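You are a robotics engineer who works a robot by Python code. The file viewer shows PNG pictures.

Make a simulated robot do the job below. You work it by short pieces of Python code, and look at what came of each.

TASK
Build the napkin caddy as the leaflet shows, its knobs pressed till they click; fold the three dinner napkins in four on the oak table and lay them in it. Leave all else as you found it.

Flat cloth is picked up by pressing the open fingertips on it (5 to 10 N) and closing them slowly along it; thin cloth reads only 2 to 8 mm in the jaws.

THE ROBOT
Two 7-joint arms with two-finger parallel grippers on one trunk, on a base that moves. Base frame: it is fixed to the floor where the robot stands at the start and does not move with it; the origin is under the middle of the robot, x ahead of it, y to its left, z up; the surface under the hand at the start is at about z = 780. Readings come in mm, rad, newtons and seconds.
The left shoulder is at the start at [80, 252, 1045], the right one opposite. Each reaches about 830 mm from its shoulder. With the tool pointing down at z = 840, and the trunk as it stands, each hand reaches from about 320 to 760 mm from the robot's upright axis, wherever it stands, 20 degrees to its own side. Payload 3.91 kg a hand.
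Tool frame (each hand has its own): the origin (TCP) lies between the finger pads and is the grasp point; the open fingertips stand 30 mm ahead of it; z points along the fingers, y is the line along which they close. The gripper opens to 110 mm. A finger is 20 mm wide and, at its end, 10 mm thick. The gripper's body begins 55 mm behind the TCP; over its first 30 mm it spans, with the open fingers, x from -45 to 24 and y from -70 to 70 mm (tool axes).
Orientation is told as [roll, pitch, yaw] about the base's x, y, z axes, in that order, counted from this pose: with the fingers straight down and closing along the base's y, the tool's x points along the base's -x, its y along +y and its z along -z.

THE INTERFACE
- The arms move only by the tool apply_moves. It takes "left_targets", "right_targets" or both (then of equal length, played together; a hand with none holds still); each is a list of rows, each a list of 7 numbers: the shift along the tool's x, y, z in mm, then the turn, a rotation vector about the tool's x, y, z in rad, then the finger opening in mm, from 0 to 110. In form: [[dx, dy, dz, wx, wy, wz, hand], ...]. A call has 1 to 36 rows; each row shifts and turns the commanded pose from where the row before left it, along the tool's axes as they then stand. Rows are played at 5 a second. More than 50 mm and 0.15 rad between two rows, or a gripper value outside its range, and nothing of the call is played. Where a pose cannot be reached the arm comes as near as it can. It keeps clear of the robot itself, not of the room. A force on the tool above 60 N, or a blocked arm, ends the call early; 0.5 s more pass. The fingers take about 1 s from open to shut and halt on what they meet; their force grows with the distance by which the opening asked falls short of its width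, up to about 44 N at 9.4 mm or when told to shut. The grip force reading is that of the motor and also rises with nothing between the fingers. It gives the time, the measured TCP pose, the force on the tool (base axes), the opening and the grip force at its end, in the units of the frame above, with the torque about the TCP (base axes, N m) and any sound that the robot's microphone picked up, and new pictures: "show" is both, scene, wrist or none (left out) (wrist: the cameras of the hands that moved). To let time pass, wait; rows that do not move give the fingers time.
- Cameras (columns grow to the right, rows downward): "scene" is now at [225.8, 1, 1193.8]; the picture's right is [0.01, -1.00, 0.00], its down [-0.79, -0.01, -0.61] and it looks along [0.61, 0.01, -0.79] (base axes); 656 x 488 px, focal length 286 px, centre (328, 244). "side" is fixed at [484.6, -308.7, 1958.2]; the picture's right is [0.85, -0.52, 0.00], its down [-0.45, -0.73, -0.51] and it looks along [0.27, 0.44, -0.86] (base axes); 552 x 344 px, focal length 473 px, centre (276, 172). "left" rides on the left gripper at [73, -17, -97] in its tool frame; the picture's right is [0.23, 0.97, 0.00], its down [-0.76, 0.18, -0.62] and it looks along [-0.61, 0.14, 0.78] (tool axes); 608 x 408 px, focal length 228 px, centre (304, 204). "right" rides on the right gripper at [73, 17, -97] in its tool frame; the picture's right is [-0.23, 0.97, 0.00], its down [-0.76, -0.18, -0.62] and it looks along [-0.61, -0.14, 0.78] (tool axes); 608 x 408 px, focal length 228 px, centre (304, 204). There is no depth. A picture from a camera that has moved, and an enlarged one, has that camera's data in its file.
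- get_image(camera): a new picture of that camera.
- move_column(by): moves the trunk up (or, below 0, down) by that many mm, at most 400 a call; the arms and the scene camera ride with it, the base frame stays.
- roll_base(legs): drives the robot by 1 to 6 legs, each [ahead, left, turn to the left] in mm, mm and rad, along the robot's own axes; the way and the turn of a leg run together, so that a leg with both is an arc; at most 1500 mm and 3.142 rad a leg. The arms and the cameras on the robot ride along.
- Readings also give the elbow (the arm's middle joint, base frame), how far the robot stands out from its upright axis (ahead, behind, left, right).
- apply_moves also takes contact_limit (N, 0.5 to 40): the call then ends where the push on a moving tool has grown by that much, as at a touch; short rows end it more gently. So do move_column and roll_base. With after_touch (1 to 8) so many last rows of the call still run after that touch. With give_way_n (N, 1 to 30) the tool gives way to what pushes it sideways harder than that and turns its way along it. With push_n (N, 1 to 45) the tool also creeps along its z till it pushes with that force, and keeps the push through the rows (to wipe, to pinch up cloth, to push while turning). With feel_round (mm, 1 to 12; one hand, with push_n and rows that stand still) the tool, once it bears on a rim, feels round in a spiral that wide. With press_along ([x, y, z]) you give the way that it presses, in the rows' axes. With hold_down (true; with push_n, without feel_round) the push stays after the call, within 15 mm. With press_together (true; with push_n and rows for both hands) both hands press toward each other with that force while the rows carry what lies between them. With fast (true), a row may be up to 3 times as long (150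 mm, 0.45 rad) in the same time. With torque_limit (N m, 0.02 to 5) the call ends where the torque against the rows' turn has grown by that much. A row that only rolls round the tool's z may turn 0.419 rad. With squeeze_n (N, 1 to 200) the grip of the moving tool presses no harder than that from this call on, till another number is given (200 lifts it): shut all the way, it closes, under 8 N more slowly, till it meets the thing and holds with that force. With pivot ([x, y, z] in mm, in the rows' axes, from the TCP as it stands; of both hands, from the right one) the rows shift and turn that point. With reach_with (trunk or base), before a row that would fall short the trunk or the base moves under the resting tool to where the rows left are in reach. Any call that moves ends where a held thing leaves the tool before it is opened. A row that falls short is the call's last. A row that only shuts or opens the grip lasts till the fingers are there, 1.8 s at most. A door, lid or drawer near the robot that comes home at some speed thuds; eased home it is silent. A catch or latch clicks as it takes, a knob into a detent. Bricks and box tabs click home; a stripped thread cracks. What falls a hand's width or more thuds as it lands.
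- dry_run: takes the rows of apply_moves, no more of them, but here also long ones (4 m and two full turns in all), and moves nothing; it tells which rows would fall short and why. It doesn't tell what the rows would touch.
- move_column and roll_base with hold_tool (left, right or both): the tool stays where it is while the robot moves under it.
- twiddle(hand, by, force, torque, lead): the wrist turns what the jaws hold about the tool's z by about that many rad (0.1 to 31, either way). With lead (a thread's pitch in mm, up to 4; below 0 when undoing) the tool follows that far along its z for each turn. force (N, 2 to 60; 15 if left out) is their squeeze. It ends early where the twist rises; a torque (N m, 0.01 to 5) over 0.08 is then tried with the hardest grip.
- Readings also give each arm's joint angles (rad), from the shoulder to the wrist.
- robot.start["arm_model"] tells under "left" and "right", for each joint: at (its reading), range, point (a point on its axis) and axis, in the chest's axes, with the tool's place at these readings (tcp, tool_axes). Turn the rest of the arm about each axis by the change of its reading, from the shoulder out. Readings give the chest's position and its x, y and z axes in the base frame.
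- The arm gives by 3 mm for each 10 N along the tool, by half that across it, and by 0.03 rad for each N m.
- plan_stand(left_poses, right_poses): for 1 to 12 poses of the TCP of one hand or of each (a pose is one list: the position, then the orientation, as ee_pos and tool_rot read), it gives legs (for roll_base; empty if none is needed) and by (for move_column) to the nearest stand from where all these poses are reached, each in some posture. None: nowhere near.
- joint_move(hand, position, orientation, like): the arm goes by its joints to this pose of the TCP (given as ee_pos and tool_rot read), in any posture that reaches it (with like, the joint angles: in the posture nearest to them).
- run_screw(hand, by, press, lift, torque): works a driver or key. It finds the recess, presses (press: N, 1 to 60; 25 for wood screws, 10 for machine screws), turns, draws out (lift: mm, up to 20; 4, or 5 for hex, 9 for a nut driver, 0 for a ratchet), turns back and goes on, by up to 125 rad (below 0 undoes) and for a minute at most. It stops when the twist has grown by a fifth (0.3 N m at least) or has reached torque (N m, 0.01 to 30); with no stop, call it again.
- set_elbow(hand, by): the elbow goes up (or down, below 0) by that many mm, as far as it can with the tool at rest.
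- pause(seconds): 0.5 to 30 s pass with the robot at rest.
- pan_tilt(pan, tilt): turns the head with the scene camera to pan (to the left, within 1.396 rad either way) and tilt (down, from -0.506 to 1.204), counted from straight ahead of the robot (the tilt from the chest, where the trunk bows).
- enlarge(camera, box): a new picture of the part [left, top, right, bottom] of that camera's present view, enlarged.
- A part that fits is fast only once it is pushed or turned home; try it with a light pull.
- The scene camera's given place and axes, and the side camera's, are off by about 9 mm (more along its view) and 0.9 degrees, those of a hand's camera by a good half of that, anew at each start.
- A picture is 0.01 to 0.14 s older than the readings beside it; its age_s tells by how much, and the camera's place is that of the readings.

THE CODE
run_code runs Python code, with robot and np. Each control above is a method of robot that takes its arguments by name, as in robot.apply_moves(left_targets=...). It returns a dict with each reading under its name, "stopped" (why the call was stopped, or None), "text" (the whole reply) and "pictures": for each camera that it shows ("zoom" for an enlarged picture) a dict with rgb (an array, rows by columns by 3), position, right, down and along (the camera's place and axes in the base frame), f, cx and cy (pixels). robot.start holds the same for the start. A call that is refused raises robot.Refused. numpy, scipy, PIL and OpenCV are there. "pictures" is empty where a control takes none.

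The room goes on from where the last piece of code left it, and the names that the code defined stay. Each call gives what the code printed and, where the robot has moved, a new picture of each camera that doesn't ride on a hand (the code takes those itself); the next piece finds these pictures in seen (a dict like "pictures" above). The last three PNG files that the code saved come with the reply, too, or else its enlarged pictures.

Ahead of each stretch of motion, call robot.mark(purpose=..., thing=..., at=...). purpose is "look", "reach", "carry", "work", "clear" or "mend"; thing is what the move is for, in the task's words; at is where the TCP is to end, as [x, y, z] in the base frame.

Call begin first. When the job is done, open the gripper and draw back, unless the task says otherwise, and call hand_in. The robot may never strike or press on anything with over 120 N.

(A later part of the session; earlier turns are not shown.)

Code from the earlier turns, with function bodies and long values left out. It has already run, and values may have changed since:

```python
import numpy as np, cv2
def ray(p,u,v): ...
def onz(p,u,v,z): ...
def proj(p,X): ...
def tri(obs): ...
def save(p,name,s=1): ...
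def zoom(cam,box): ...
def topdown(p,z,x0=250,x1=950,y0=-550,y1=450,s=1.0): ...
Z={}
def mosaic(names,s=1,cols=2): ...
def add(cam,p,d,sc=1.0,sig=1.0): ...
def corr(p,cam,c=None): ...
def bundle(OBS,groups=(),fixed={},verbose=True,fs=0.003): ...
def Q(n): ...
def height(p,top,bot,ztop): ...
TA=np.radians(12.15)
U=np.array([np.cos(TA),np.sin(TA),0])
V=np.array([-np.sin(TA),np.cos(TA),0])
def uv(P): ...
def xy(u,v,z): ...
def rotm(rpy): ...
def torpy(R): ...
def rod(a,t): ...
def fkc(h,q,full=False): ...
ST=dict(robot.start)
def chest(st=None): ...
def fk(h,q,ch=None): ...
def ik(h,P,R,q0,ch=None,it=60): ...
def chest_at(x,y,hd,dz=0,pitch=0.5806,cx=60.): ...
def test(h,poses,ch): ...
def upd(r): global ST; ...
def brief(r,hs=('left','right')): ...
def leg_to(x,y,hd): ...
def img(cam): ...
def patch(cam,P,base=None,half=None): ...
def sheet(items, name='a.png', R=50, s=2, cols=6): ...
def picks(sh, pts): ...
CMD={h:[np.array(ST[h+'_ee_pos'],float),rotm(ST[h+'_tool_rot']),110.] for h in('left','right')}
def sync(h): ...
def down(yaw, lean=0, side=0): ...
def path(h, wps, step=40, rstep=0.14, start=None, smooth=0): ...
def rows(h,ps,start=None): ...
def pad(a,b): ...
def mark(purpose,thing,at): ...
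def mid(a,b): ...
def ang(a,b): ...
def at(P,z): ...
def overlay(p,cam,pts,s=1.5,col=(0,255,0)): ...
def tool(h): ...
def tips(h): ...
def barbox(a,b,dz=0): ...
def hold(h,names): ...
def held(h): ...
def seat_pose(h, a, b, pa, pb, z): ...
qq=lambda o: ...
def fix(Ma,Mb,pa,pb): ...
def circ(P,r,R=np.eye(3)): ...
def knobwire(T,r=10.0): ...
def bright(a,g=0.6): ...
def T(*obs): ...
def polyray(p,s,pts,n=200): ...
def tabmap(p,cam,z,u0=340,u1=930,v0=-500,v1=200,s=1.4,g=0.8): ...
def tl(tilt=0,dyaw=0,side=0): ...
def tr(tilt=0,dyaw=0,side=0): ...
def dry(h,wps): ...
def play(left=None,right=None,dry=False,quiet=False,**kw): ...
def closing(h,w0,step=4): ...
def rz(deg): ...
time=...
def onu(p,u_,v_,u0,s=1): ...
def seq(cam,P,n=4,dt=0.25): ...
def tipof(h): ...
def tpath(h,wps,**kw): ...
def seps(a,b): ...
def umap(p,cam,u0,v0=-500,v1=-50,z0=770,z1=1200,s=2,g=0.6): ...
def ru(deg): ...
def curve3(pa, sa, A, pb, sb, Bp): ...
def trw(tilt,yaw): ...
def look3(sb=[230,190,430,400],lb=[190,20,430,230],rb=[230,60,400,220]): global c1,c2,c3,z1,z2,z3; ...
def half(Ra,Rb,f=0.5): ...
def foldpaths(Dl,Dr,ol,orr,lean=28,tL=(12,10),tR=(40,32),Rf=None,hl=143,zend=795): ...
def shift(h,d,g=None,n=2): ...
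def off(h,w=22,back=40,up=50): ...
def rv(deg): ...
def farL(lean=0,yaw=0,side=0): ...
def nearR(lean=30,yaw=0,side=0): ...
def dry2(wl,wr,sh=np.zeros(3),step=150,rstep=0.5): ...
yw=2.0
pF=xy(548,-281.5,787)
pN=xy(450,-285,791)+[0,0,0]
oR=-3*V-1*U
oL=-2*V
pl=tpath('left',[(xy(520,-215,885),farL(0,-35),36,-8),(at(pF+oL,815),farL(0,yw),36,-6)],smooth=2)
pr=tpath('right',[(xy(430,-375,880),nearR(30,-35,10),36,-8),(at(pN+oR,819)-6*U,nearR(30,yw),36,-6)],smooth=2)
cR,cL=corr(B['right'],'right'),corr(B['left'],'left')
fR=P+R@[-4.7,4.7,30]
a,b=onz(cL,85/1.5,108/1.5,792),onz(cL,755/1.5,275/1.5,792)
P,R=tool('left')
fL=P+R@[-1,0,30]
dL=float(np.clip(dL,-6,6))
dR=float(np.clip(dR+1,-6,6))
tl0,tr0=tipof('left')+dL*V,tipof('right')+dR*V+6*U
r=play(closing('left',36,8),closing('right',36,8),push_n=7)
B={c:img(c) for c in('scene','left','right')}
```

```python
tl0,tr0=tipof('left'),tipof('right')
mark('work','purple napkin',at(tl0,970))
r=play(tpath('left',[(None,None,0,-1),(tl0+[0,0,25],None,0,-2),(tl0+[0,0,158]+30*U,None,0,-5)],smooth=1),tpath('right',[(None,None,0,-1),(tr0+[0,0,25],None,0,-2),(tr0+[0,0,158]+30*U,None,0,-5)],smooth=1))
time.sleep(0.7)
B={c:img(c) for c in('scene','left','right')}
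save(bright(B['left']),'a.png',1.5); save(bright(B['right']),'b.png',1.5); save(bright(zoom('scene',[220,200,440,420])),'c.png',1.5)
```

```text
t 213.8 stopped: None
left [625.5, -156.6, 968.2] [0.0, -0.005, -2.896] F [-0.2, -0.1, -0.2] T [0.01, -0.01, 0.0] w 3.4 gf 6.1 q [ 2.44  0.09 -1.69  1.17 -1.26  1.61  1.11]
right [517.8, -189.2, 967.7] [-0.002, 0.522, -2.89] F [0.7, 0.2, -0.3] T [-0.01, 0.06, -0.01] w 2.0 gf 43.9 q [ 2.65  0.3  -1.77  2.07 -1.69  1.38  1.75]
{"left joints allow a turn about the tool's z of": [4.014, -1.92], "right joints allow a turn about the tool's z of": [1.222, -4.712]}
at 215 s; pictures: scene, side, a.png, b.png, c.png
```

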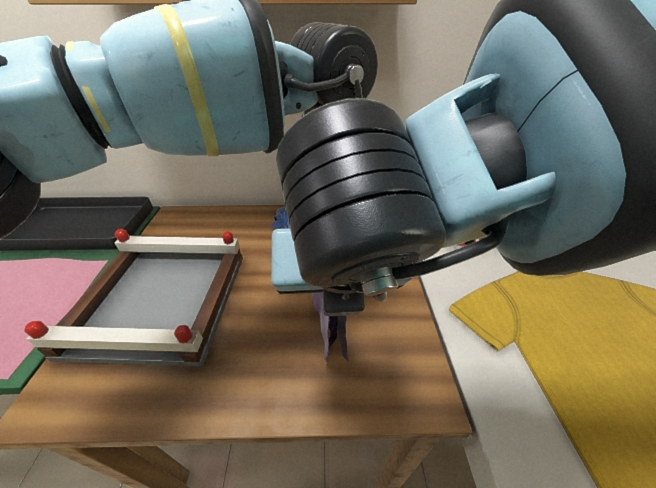

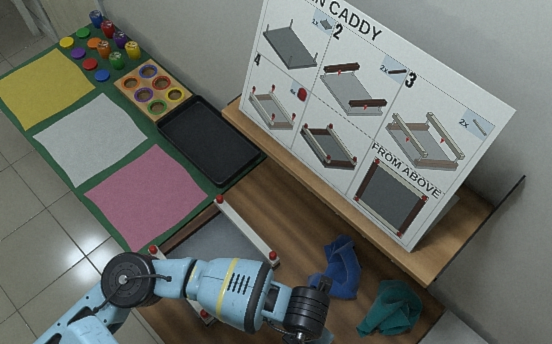

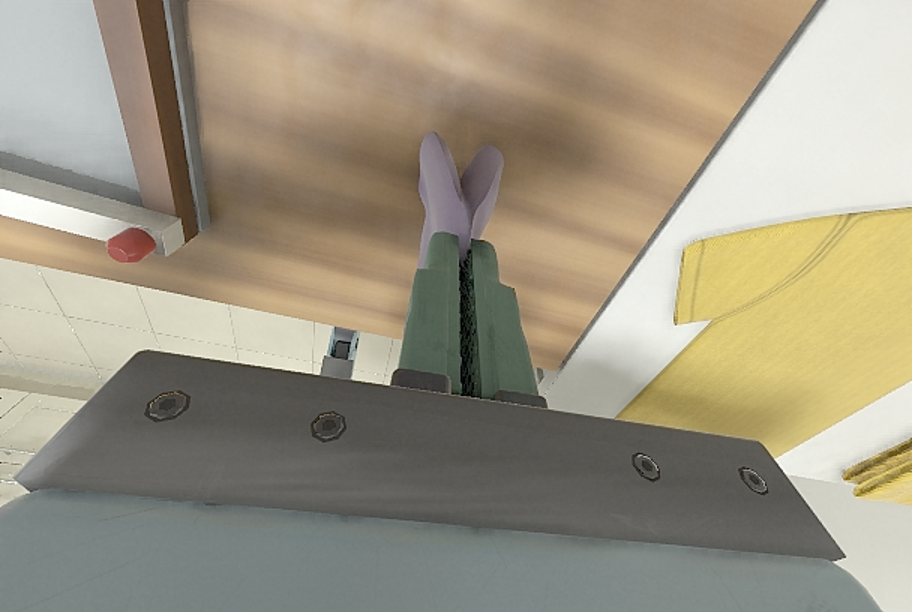

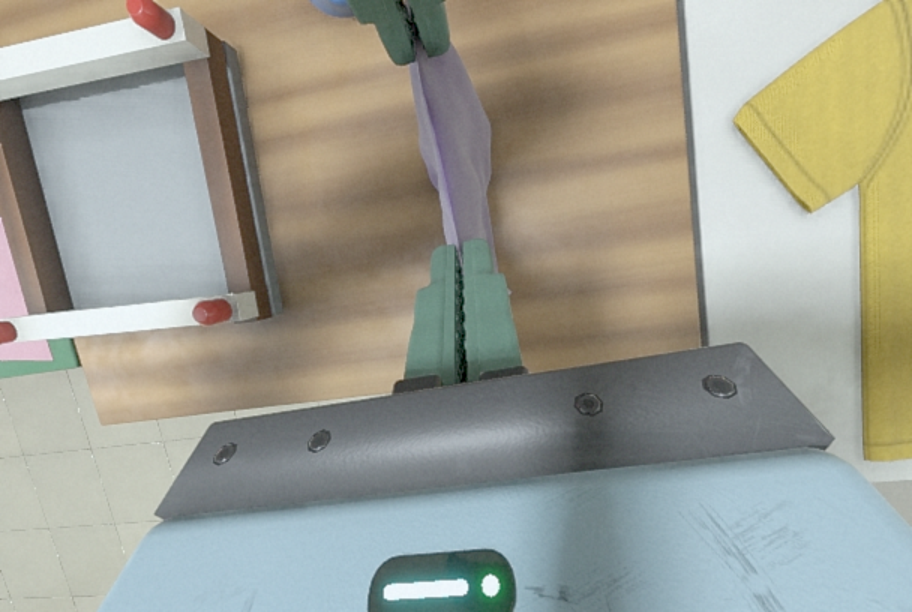

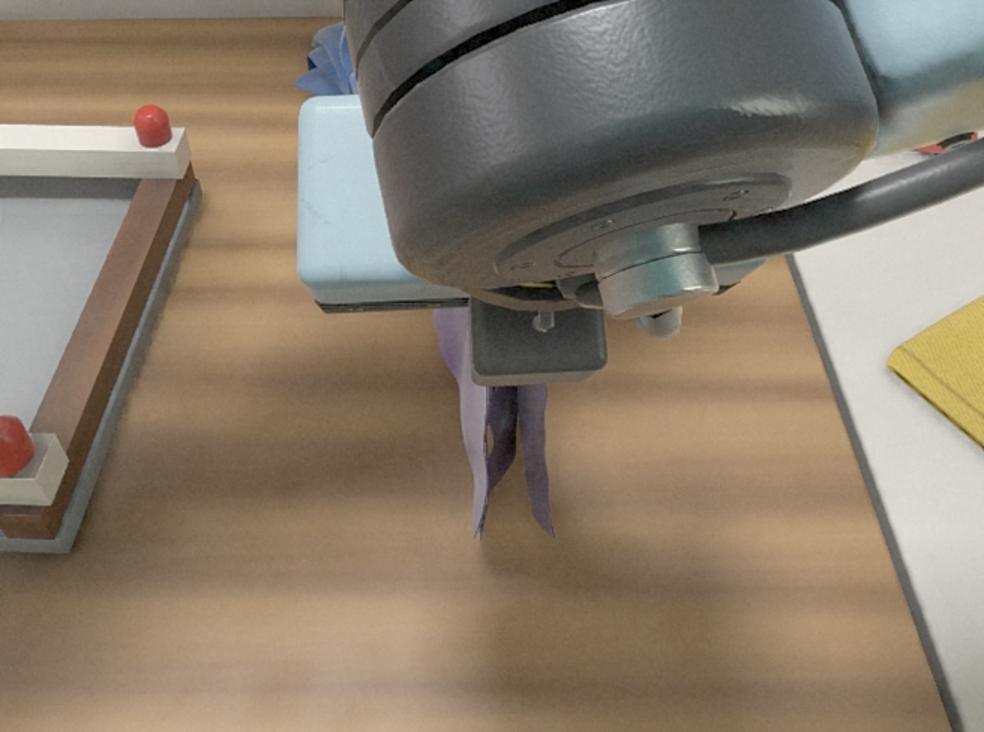

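```python
def knobs(p):
    a=p['rgb'].astype(int); m=((a[...,0]>70)&(a[...,0]>2.2*a[...,1])&(a[...,0]>2.2*a[...,2])).astype(np.uint8)
    n,lab,stt,cen=cv2.connectedComponentsWithStats(m); q=corr(p,'scene'); out=[]
    for i in range(1,n):
        if 40<stt[i,4]<600:
            X=uv(onz(q,cen[i][0]+.5,cen[i][1]+.5,852))
            if X[1]>-260: out.append(X)
    return np.array(out)
kn=knobs(B['scene']); print(kn.round())
CC=xy(*kn[:,:2].mean(0),798); near=kn[kn[:,0]<590]; near=near[np.argsort(near[:,1])]
CY=np.degrees(np.arctan2(-(near[1,0]-near[0,0]),near[1,1]-near[0,1])); print(uv(CC),CY)
def pair(wps,smooth=1):
    # wps: (middle point of the two fingertips, yaw change, side lean, rows)
    a,b=tipof('left'),tipof('right'); m=(a+b)/2; Ra,Rb=CMD['left'][1],CMD['right'][1]; wl=[];wr=[]
    for M,dy,sd,n in wps:
        Rz=rz(dy); wl.append((M+Rz@(a-m),Rz@rv(sd)@Ra,0,-n)); wr.append((M+Rz@(b-m),Rz@rv(sd)@Rb,0,-n))
    return tpath('left',wl,smooth=smooth),tpath('right',wr,smooth=smooth)
m=uv((tipof('left')+tipof('right'))/2); print(m)
um=uv(CC)[0]+2+(-0.047)*(-180-uv(CC)[1])*0
pl,pr=pair([(xy(um,-325,938),-4.5,0,4),(xy(um,-290,895),-4.5,0,3),(xy(um,-175,797),-4.5,-8,7)])
r=play(pl,pr,dry=True)
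if 'every row' in r['text']:
    mark('work','purple napkin',pl[-1][0]); r=play(pl,pr)
    B={c:img(c) for c in('scene','left','right')}
    save(bright(B['left']),'a.png',1.5); save(bright(B['right']),'b.png',1.5); save(bright(zoom('scene',[200,220,440,400])),'c.png',1.5)
```

```text
[[698. 126. 852.]
 [687. -87. 852.]
 [485. 135. 852.]
 [473. -78. 852.]]
[585.851  24.01  798.   ] -3.017229484277753
[ 529.164 -288.591  943.46 ]
14 rows every row is in reach
t 219.0 stopped: None
left [658.6, -32.6, 821.9] [0.138, -0.007, -2.971] F [-0.3, -0.2, 1.3] T [0.05, 0.03, 0.0] w 3.4 gf 6.8 q [ 2.1   0.36 -1.61  1.18 -1.49  1.41  0.78]
right [549.6, -56.7, 821.3] [0.159, 0.515, -2.894] F [0.3, 0.9, 3.0] T [-0.01, -0.03, 0.0] w 2.0 gf 43.9 q [ 2.19 -0.18 -1.8   1.44 -2.01  1.52  1.67]
{"left joints allow a turn about the tool's z of": [3.665, -2.269], "right joints allow a turn about the tool's z of": [1.745, -1.047]}
at 219 s; pictures: scene, side, a.png, b.png, c.png
```

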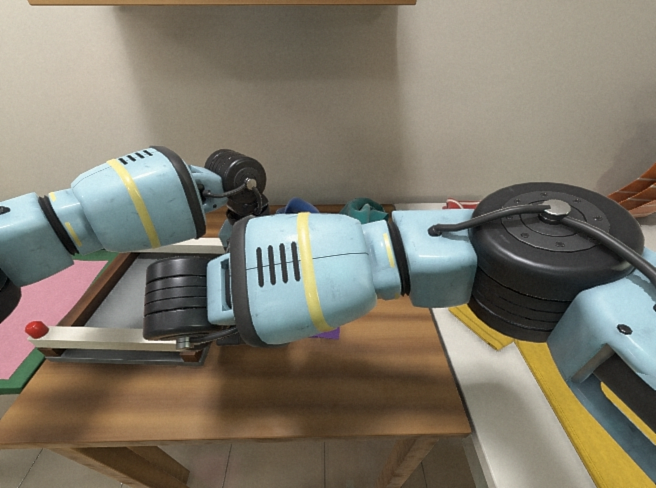

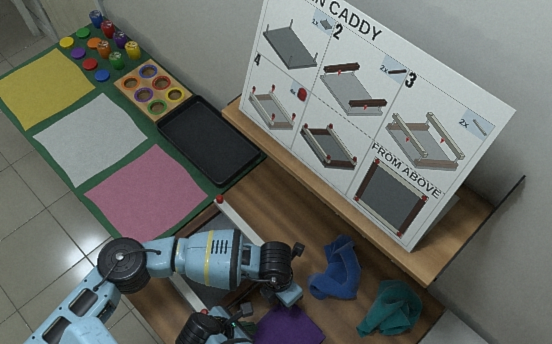

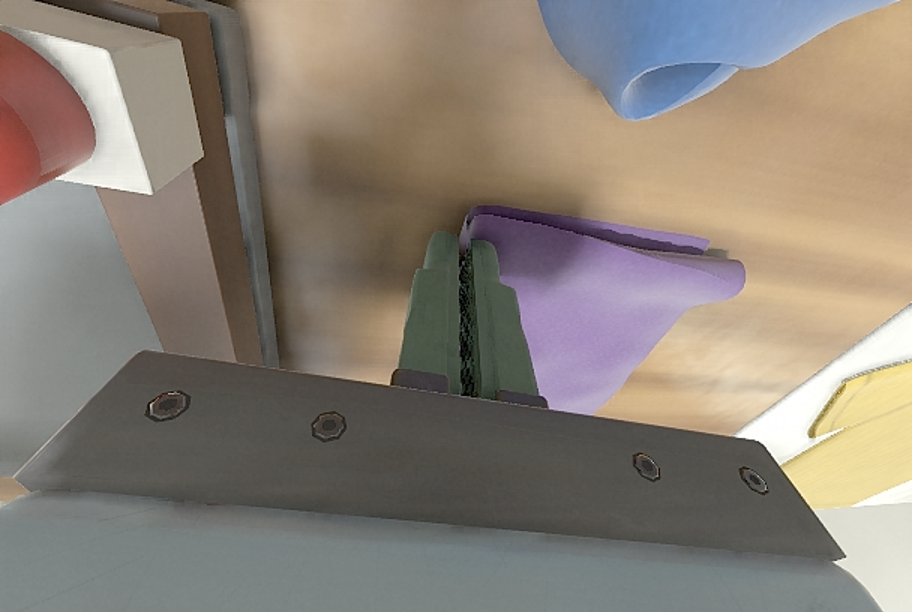

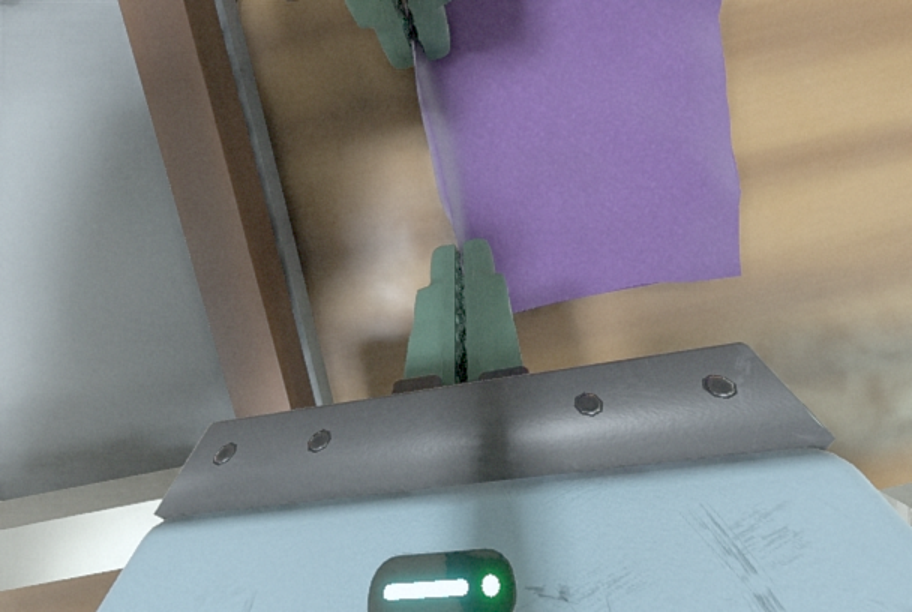

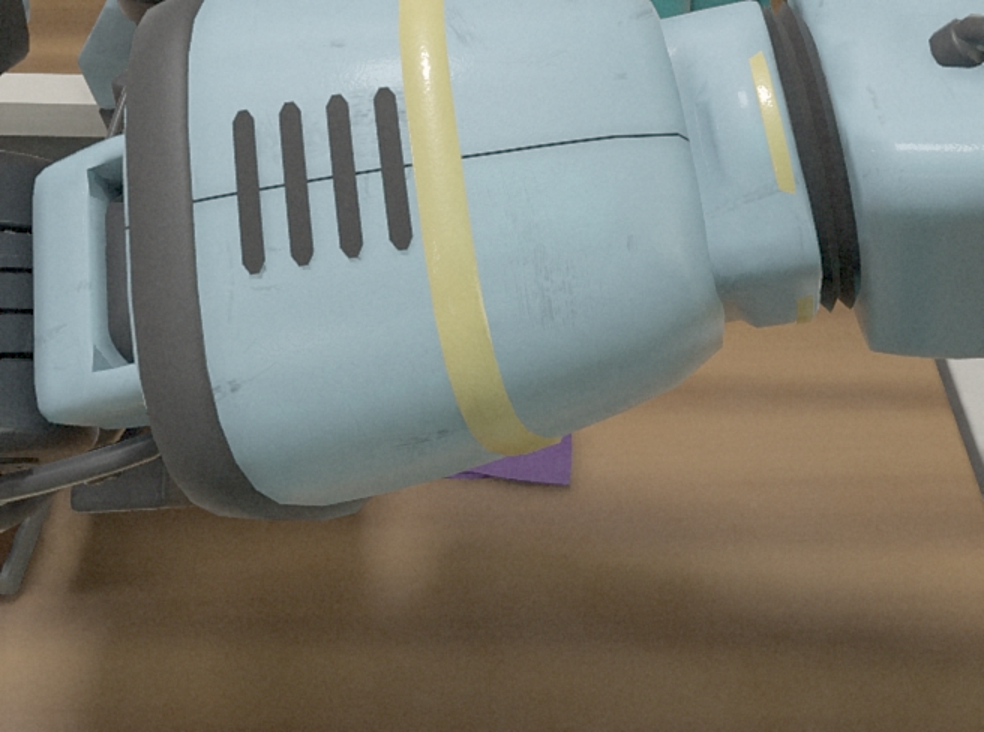

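```python
save(bright(zoom('side',[235,285,345,344])),'a.png',1.5)
m=(tipof('left')+tipof('right'))/2
pl,pr=pair([(at(m,855),0,0,3)],smooth=0)
mark('carry','purple napkin',xy(640,65,885))
r=play(pl,pr,quiet=True)
def roll_by(d,dh=0.0):
    bx,by,bh=ST['robot x, y, heading']; old=np.array([bx,by,0.]); 
    r=upd(robot.roll_base(legs=[leg_to(bx+d[0],by+d[1],bh+dh)]))
    nx,ny,nh=ST['robot x, y, heading']; print(r['stopped'],r.get('heard'),'stand',uv(np.array([nx,ny,0.])).round(1),round(np.degrees(nh-TA),2))
    for h in CMD: sync(h)
    return r
r=roll_by(240*V+5*U); brief(r)
print(uv(tipof('left')),uv(tipof('right')))
B={c:img(c) for c in('scene','left','right')}
save(bright(B['right']),'b.png',1.5); save(bright(B['left']),'c.png',1.5)
```

```text
None None stand [ 12. -38.   0.] -0.52
t 222.8 stopped: None
left [613.1, 200.8, 878.8] [0.136, -0.007, -2.972] F [-0.6, 0.1, 0.1] T [-0.02, -0.01, 0.01] w 3.4 gf 5.7 q [ 2.18  0.36 -1.57  1.18 -1.44  1.5   0.79]
right [503.8, 176.6, 878.6] [0.159, 0.513, -2.894] F [0.7, 0.3, 0.0] T [0.0, 0.05, -0.01] w 2.0 gf 44.0 q [ 2.29 -0.16 -1.73  1.46 -1.92  1.57  1.63]
[641.249  63.207 849.078] [544.382  62.378 852.791]
at 223 s; pictures: scene, side, a.png, b.png, c.png
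```

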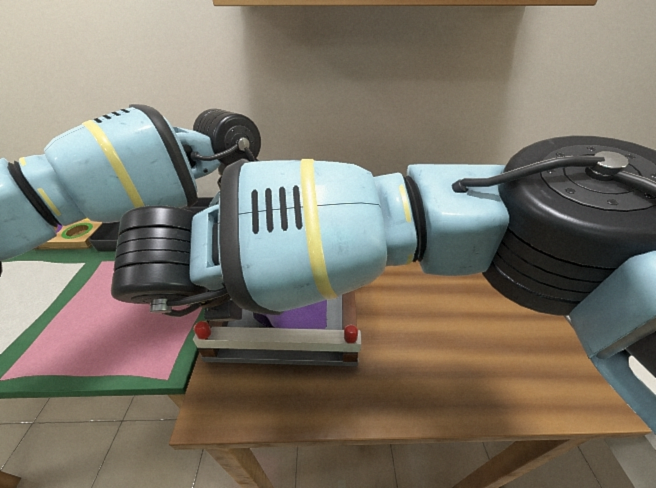

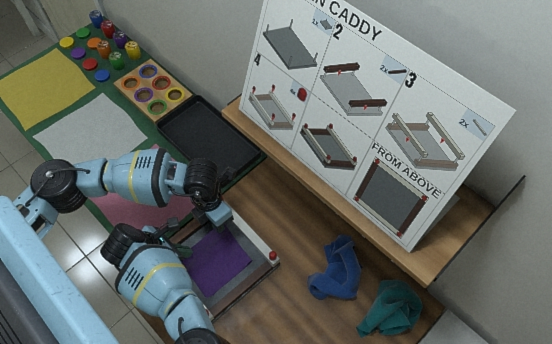

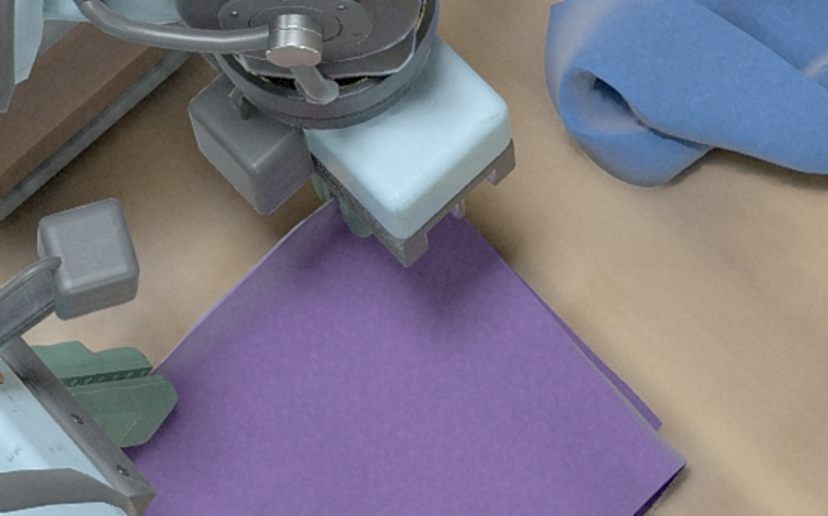

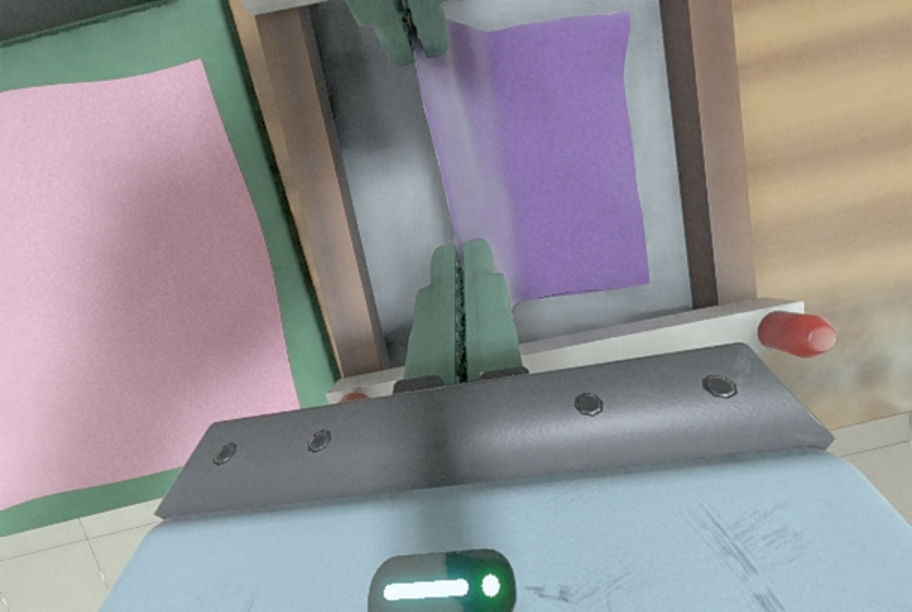

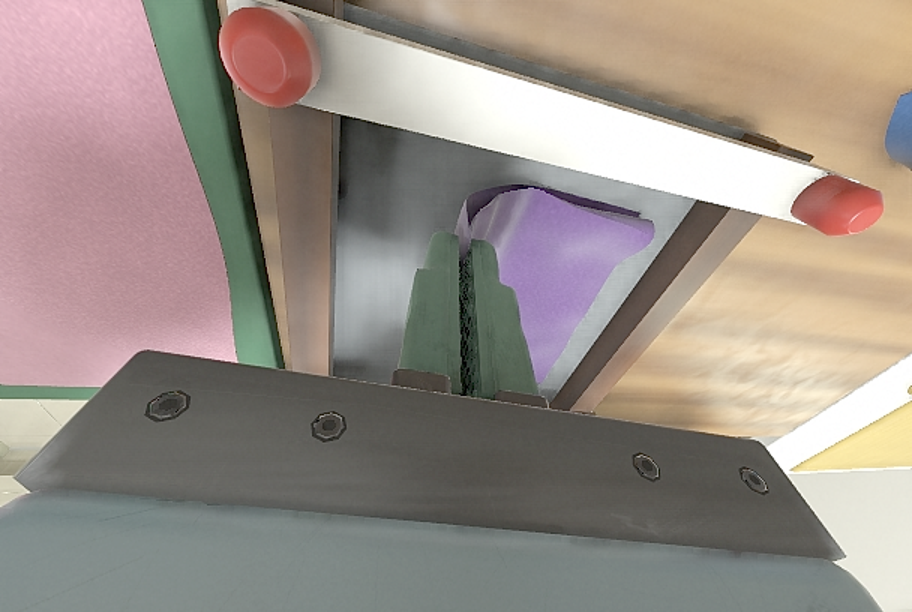

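```python
m=(tipof('left')+tipof('right'))/2
pl,pr=pair([(at(m+26*V,822),0,0,4)],smooth=0)
r=play(pl,pr,dry=True)
if 'every row' in r['text']:
    mark('carry','purple napkin',pl[-1][0]); r=play(pl,pr,contact_limit=6)
    if not r['stopped']:
        a,b=tipof('left'),tipof('right')
        mark('clear','purple napkin',a+[0,0,110])
        r=play(tpath('left',[(a,None,24,-2),(a+4*V+[0,0,30],None,24,-2),(a+[0,0,85],None,24,-2)]),tpath('right',[(b,None,24,-2),(b+4*V+[0,0,30],None,24,-2),(b-25*V+[0,0,85],None,24,-2)]))
    B={c:img(c) for c in('scene','left','right')}
    save(bright(zoom('side',[160,205,290,320])),'a.png',1.5); save(bright(B['right']),'b.png',1.5); save(bright(B['left']),'c.png',1.5)
```

```text
4 rows every row is in reach
t 225.5 stopped: None
left [607.7, 225.2, 849.6] [0.134, -0.005, -2.972] F [-0.3, -0.2, 0.2] T [0.01, 0.01, -0.01] w 3.4 gf 6.1 q [ 2.14  0.42 -1.59  1.22 -1.47  1.46  0.76]
right [498.5, 201.0, 850.0] [0.157, 0.513, -2.895] F [0.4, -0.2, 0.0] T [0.05, 0.0, 0.02] w 2.0 gf 43.9 q [ 2.17 -0.24 -1.7   1.34 -2.04  1.6   1.6 ]
{"left joints allow a turn about the tool's z of": [3.665, -2.269], "right joints allow a turn about the tool's z of": [1.745, 0.0]}
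t 228.0 stopped: None
left [607.2, 225.5, 935.8] [0.134, -0.005, -2.974] F [0.2, -0.4, 0.0] T [0.04, 0.03, -0.01] w 24.1 gf 0.2 q [ 2.25  0.41 -1.54  1.18 -1.4   1.59  0.76]
right [503.6, 177.3, 935.0] [0.157, 0.515, -2.892] F [0.0, -0.3, 0.0] T [0.04, 0.0, 0.02] w 24.1 gf 0.1 q [ 2.24 -0.15 -1.54  1.44 -2.    1.74  1.53]
{"left joints allow a turn about the tool's z of": [3.665, -2.269], "right joints allow a turn about the tool's z of": [1.571, -2.443]}
at 228 s; pictures: scene, side, a.png, b.png, c.png
```

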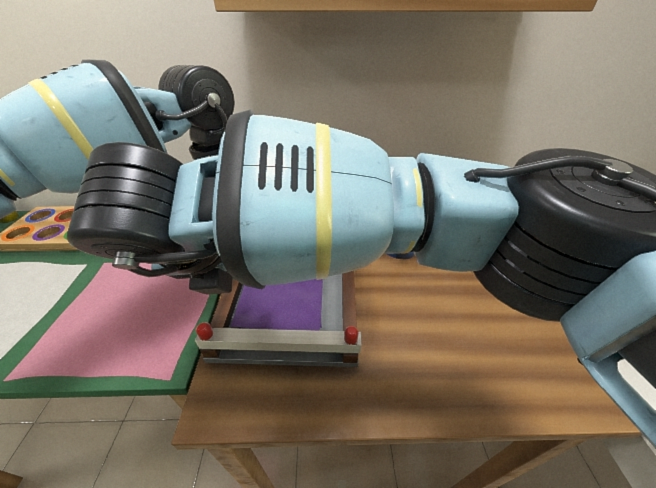

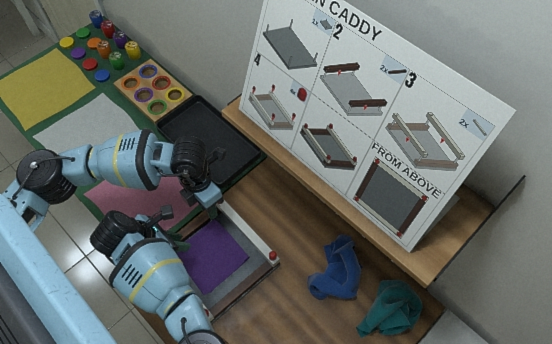

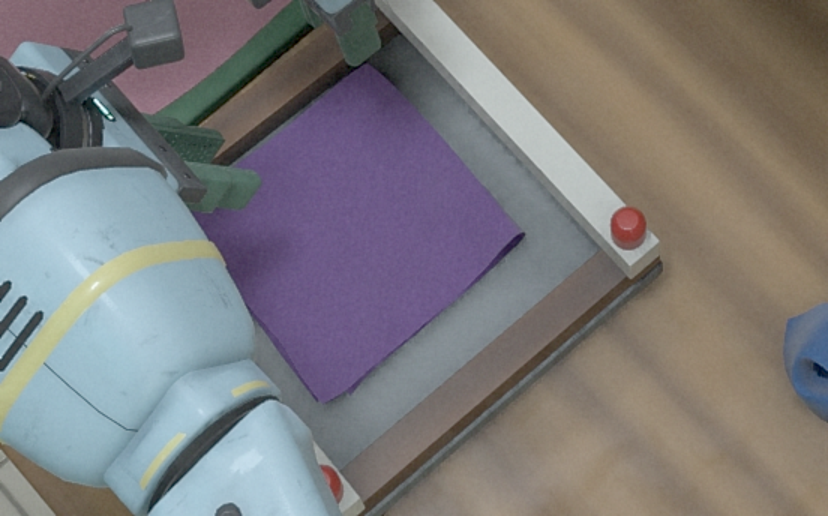

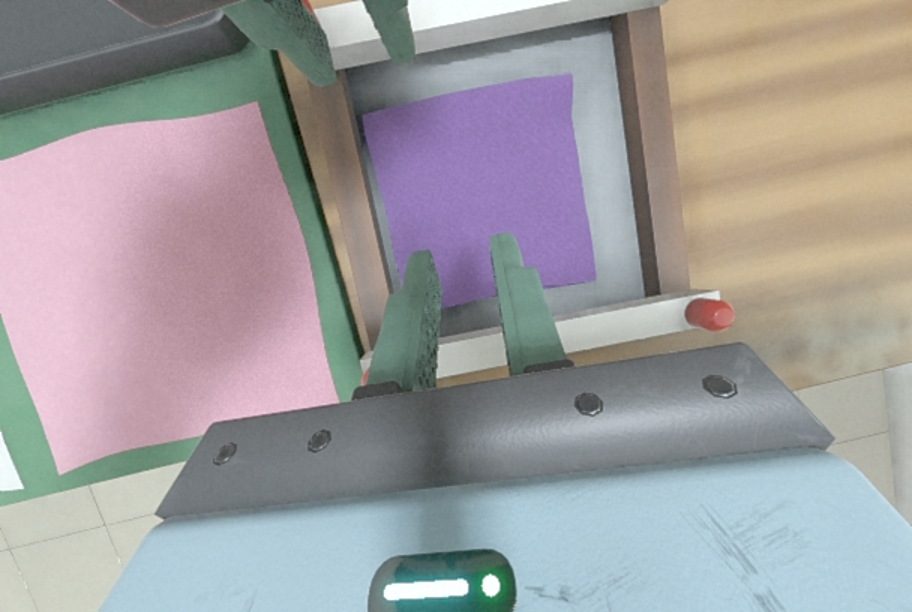

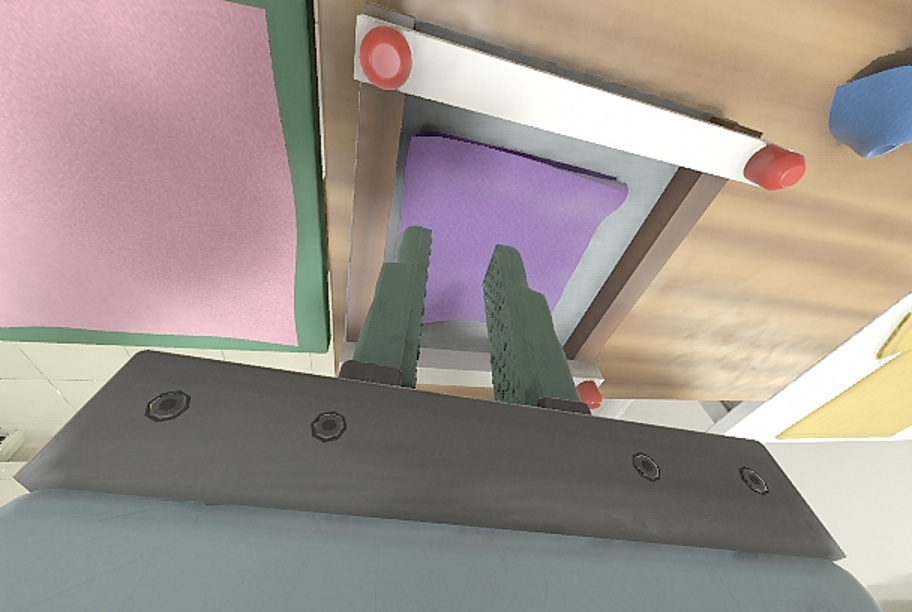

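```python
Z['d5']=zoom('side',[340,272,440,344]); Z['d6']=zoom('side',[285,230,385,305])
save(bright(Z['d5'],0.55),'a.png',2); save(bright(Z['d6'],0.55),'b.png',2); save(bright(Z['u2'],0.6),'c.png',2)
```

```text
at 228 s; pictures: a.png, b.png, c.png
```

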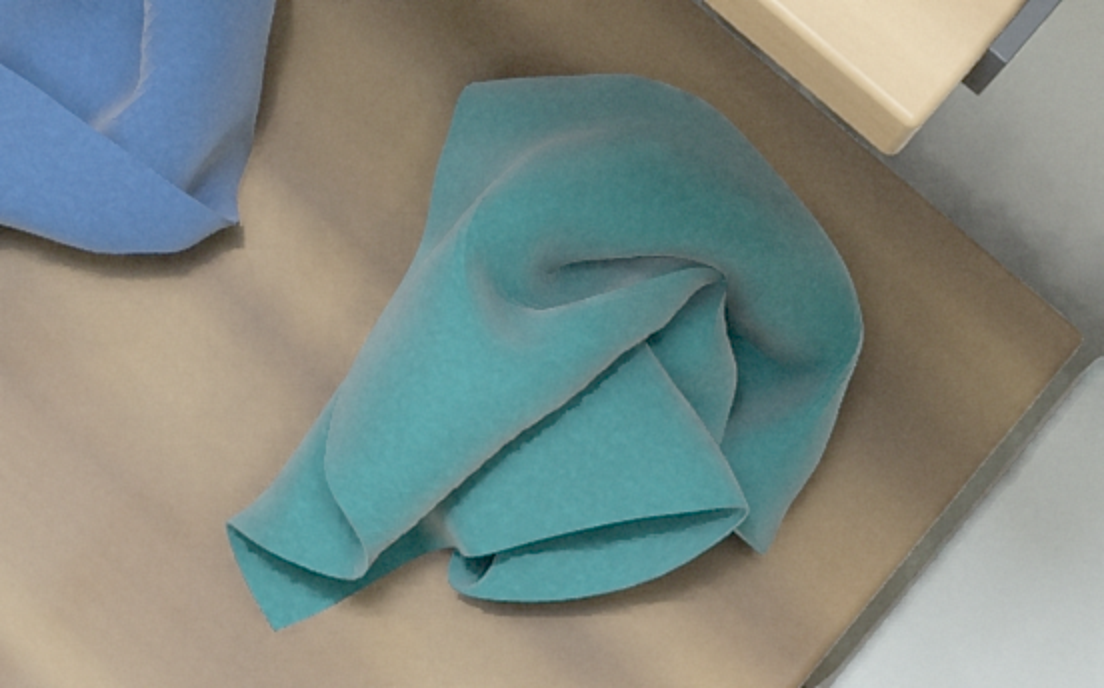

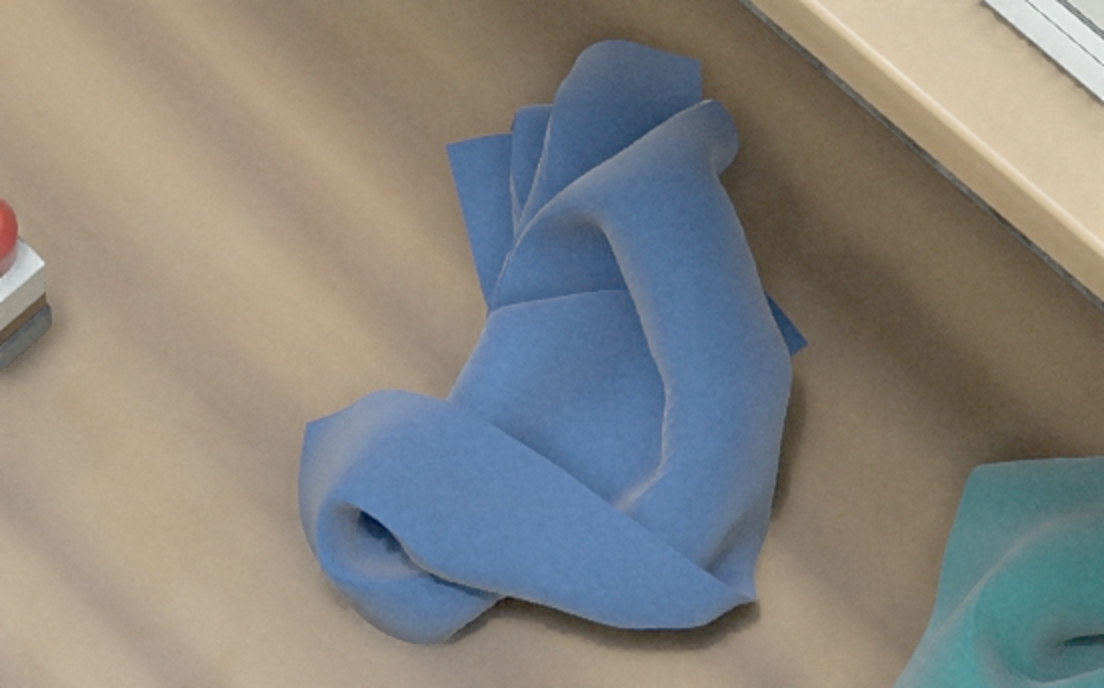

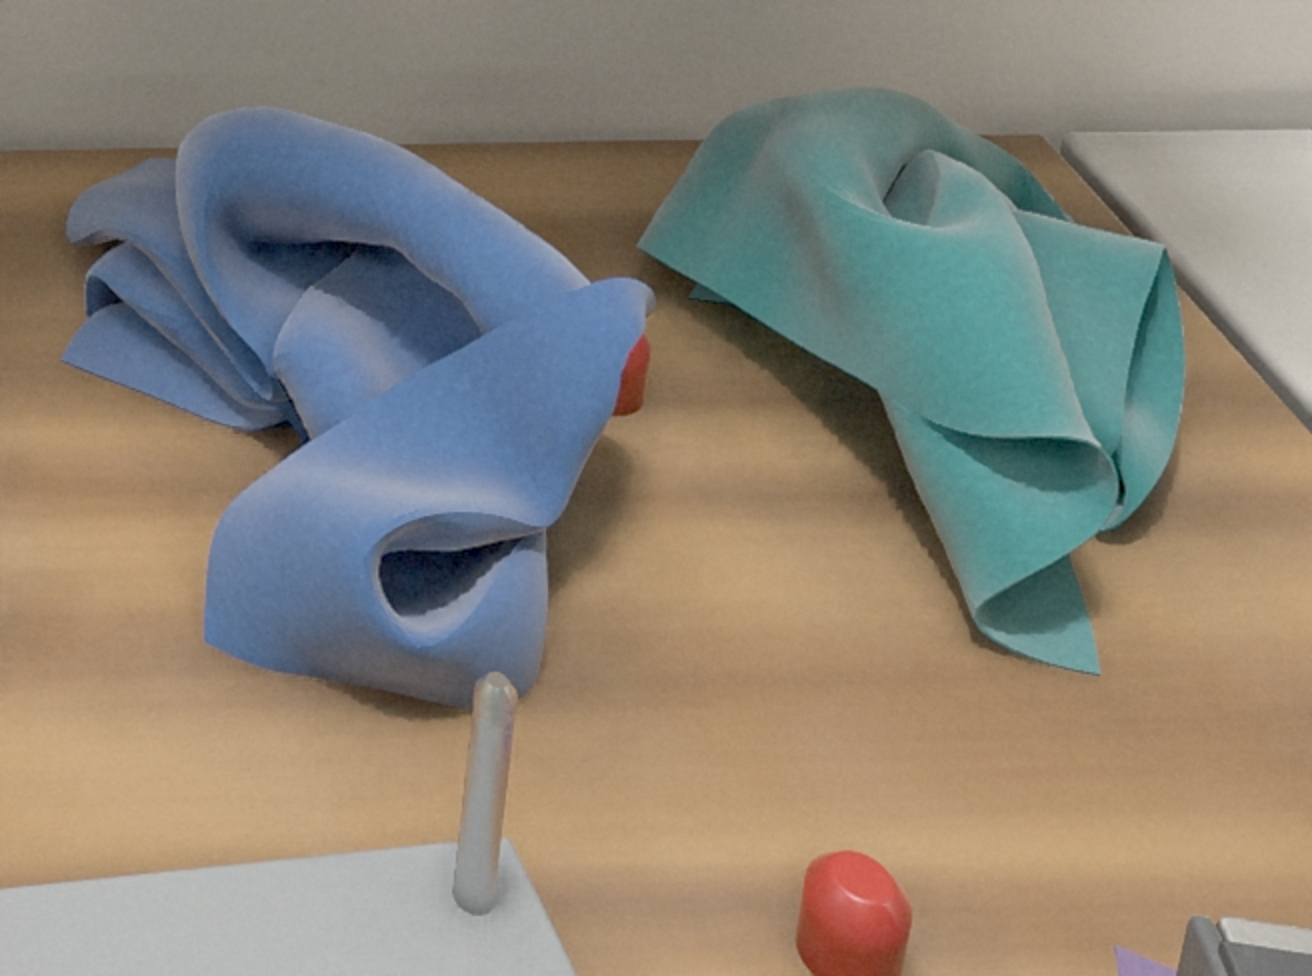

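```python
s0=img('scene'); d0=img('side'); save(bright(s0,0.7),'a.png',1.5); save(bright(d0,0.7),'b.png',2)
print(ST.keys())
```

```text
dict_keys(['stopped', 'text', 't', 'left_ee_pos', 'left_tool_rot', 'left_contact_force', 'left_ft_torque', 'left_grip_width', 'left_gripper_force', 'left_joint angles', 'left_elbow', 'right_ee_pos', 'right_tool_rot', 'right_contact_force', 'right_ft_torque', 'right_grip_width', 'right_gripper_force', 'right_joint angles', 'right_elbow', 'trunk travel left (down, up)', 'robot x, y, heading', 'stands out', 'chest position', 'chest axes', 'head pan, tilt', 'pictures', 'arm_model', "left joints allow a turn about the tool's z of", "right joints allow a turn about the tool's z of", 'left_mean force', 'right_mean force', 'heard', 'stopped in row 6 (right hand)', 'stopped in row 4 (left hand)', 'stopped in row 3 (left hand)'])
at 228 s; pictures: a.png, b.png
```

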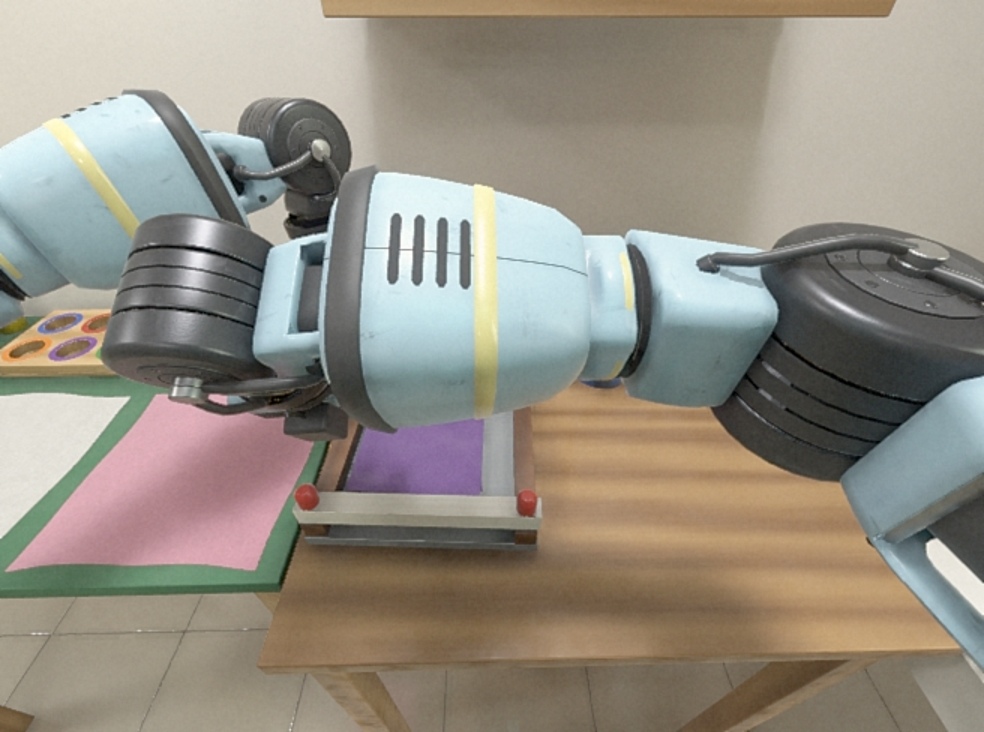

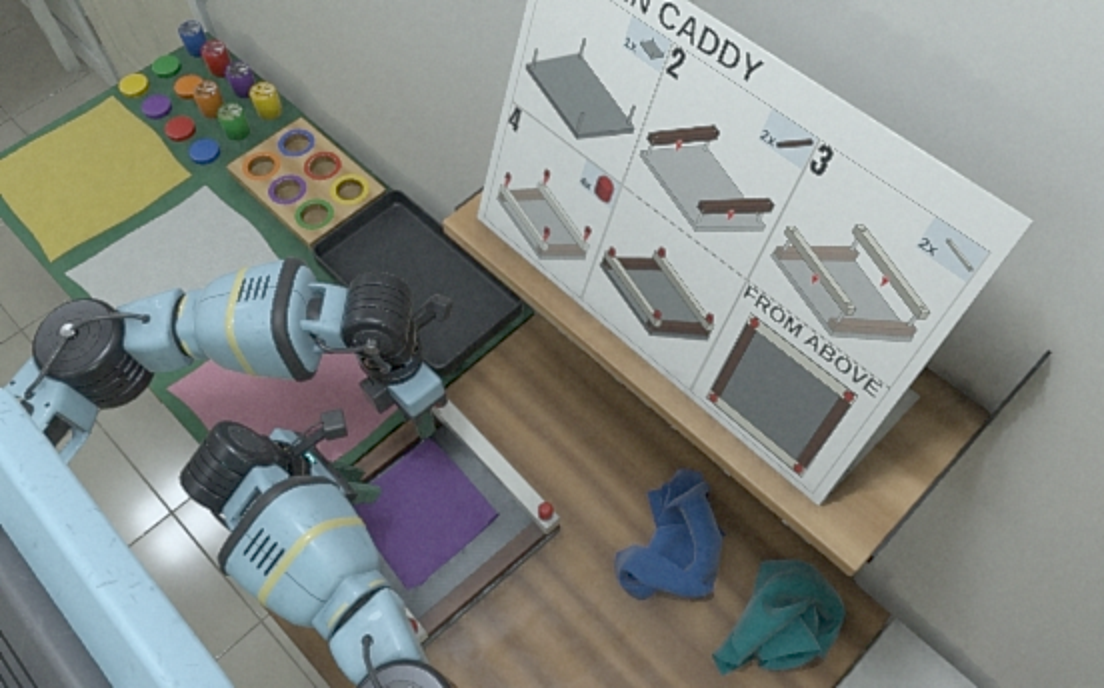

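```python
save(bright(Z['d5'],0.6),'a.png',2); save(bright(Z['d6'],0.6),'b.png',2); save(bright(Z['u2'],0.6),'c.png',2)
print(list(Z.keys()))
for n in('d5','d6','u2'): print(n,uv(Q(n)['position']).round())
print('teal near',end=' ');T((Q('d5'),2,275,630),(Q('u2'),2,1099,674))
print('teal left',end=' ');T((Q('d5'),2,468,84),(Q('u2'),2,639,245))
print('blue left',end=' ');T((Q('d6'),2,447,146),(Q('u2'),2,62,361))
print('blue nearleft',end=' ');T((Q('d6'),2,307,424),(Q('u2'),2,206,640))
```

```text
['s1', 's2', 's3', 's4', 'd1', 'd2', 'd3', 'd4', 'l1', 'l2', 'r1', 'r2', 'r3', 'u1', 'u2', 's5', 'd5', 'd6']
d5 [ 409. -403. 1962.]
d6 [ 409. -403. 1962.]
u2 [ 252.  -31. 1253.]
teal near [ 708.9 -365.5  783. ] [0.3 0.3]
teal left [ 848.7 -311.6  793.8] [0.2 0.2]
blue left [ 818.9 -143.   781.9] [0.2 0.2]
blue nearleft [ 735.1 -166.9  768.5] [2.2 2.2]
at 228 s; pictures: a.png, b.png, c.png
```

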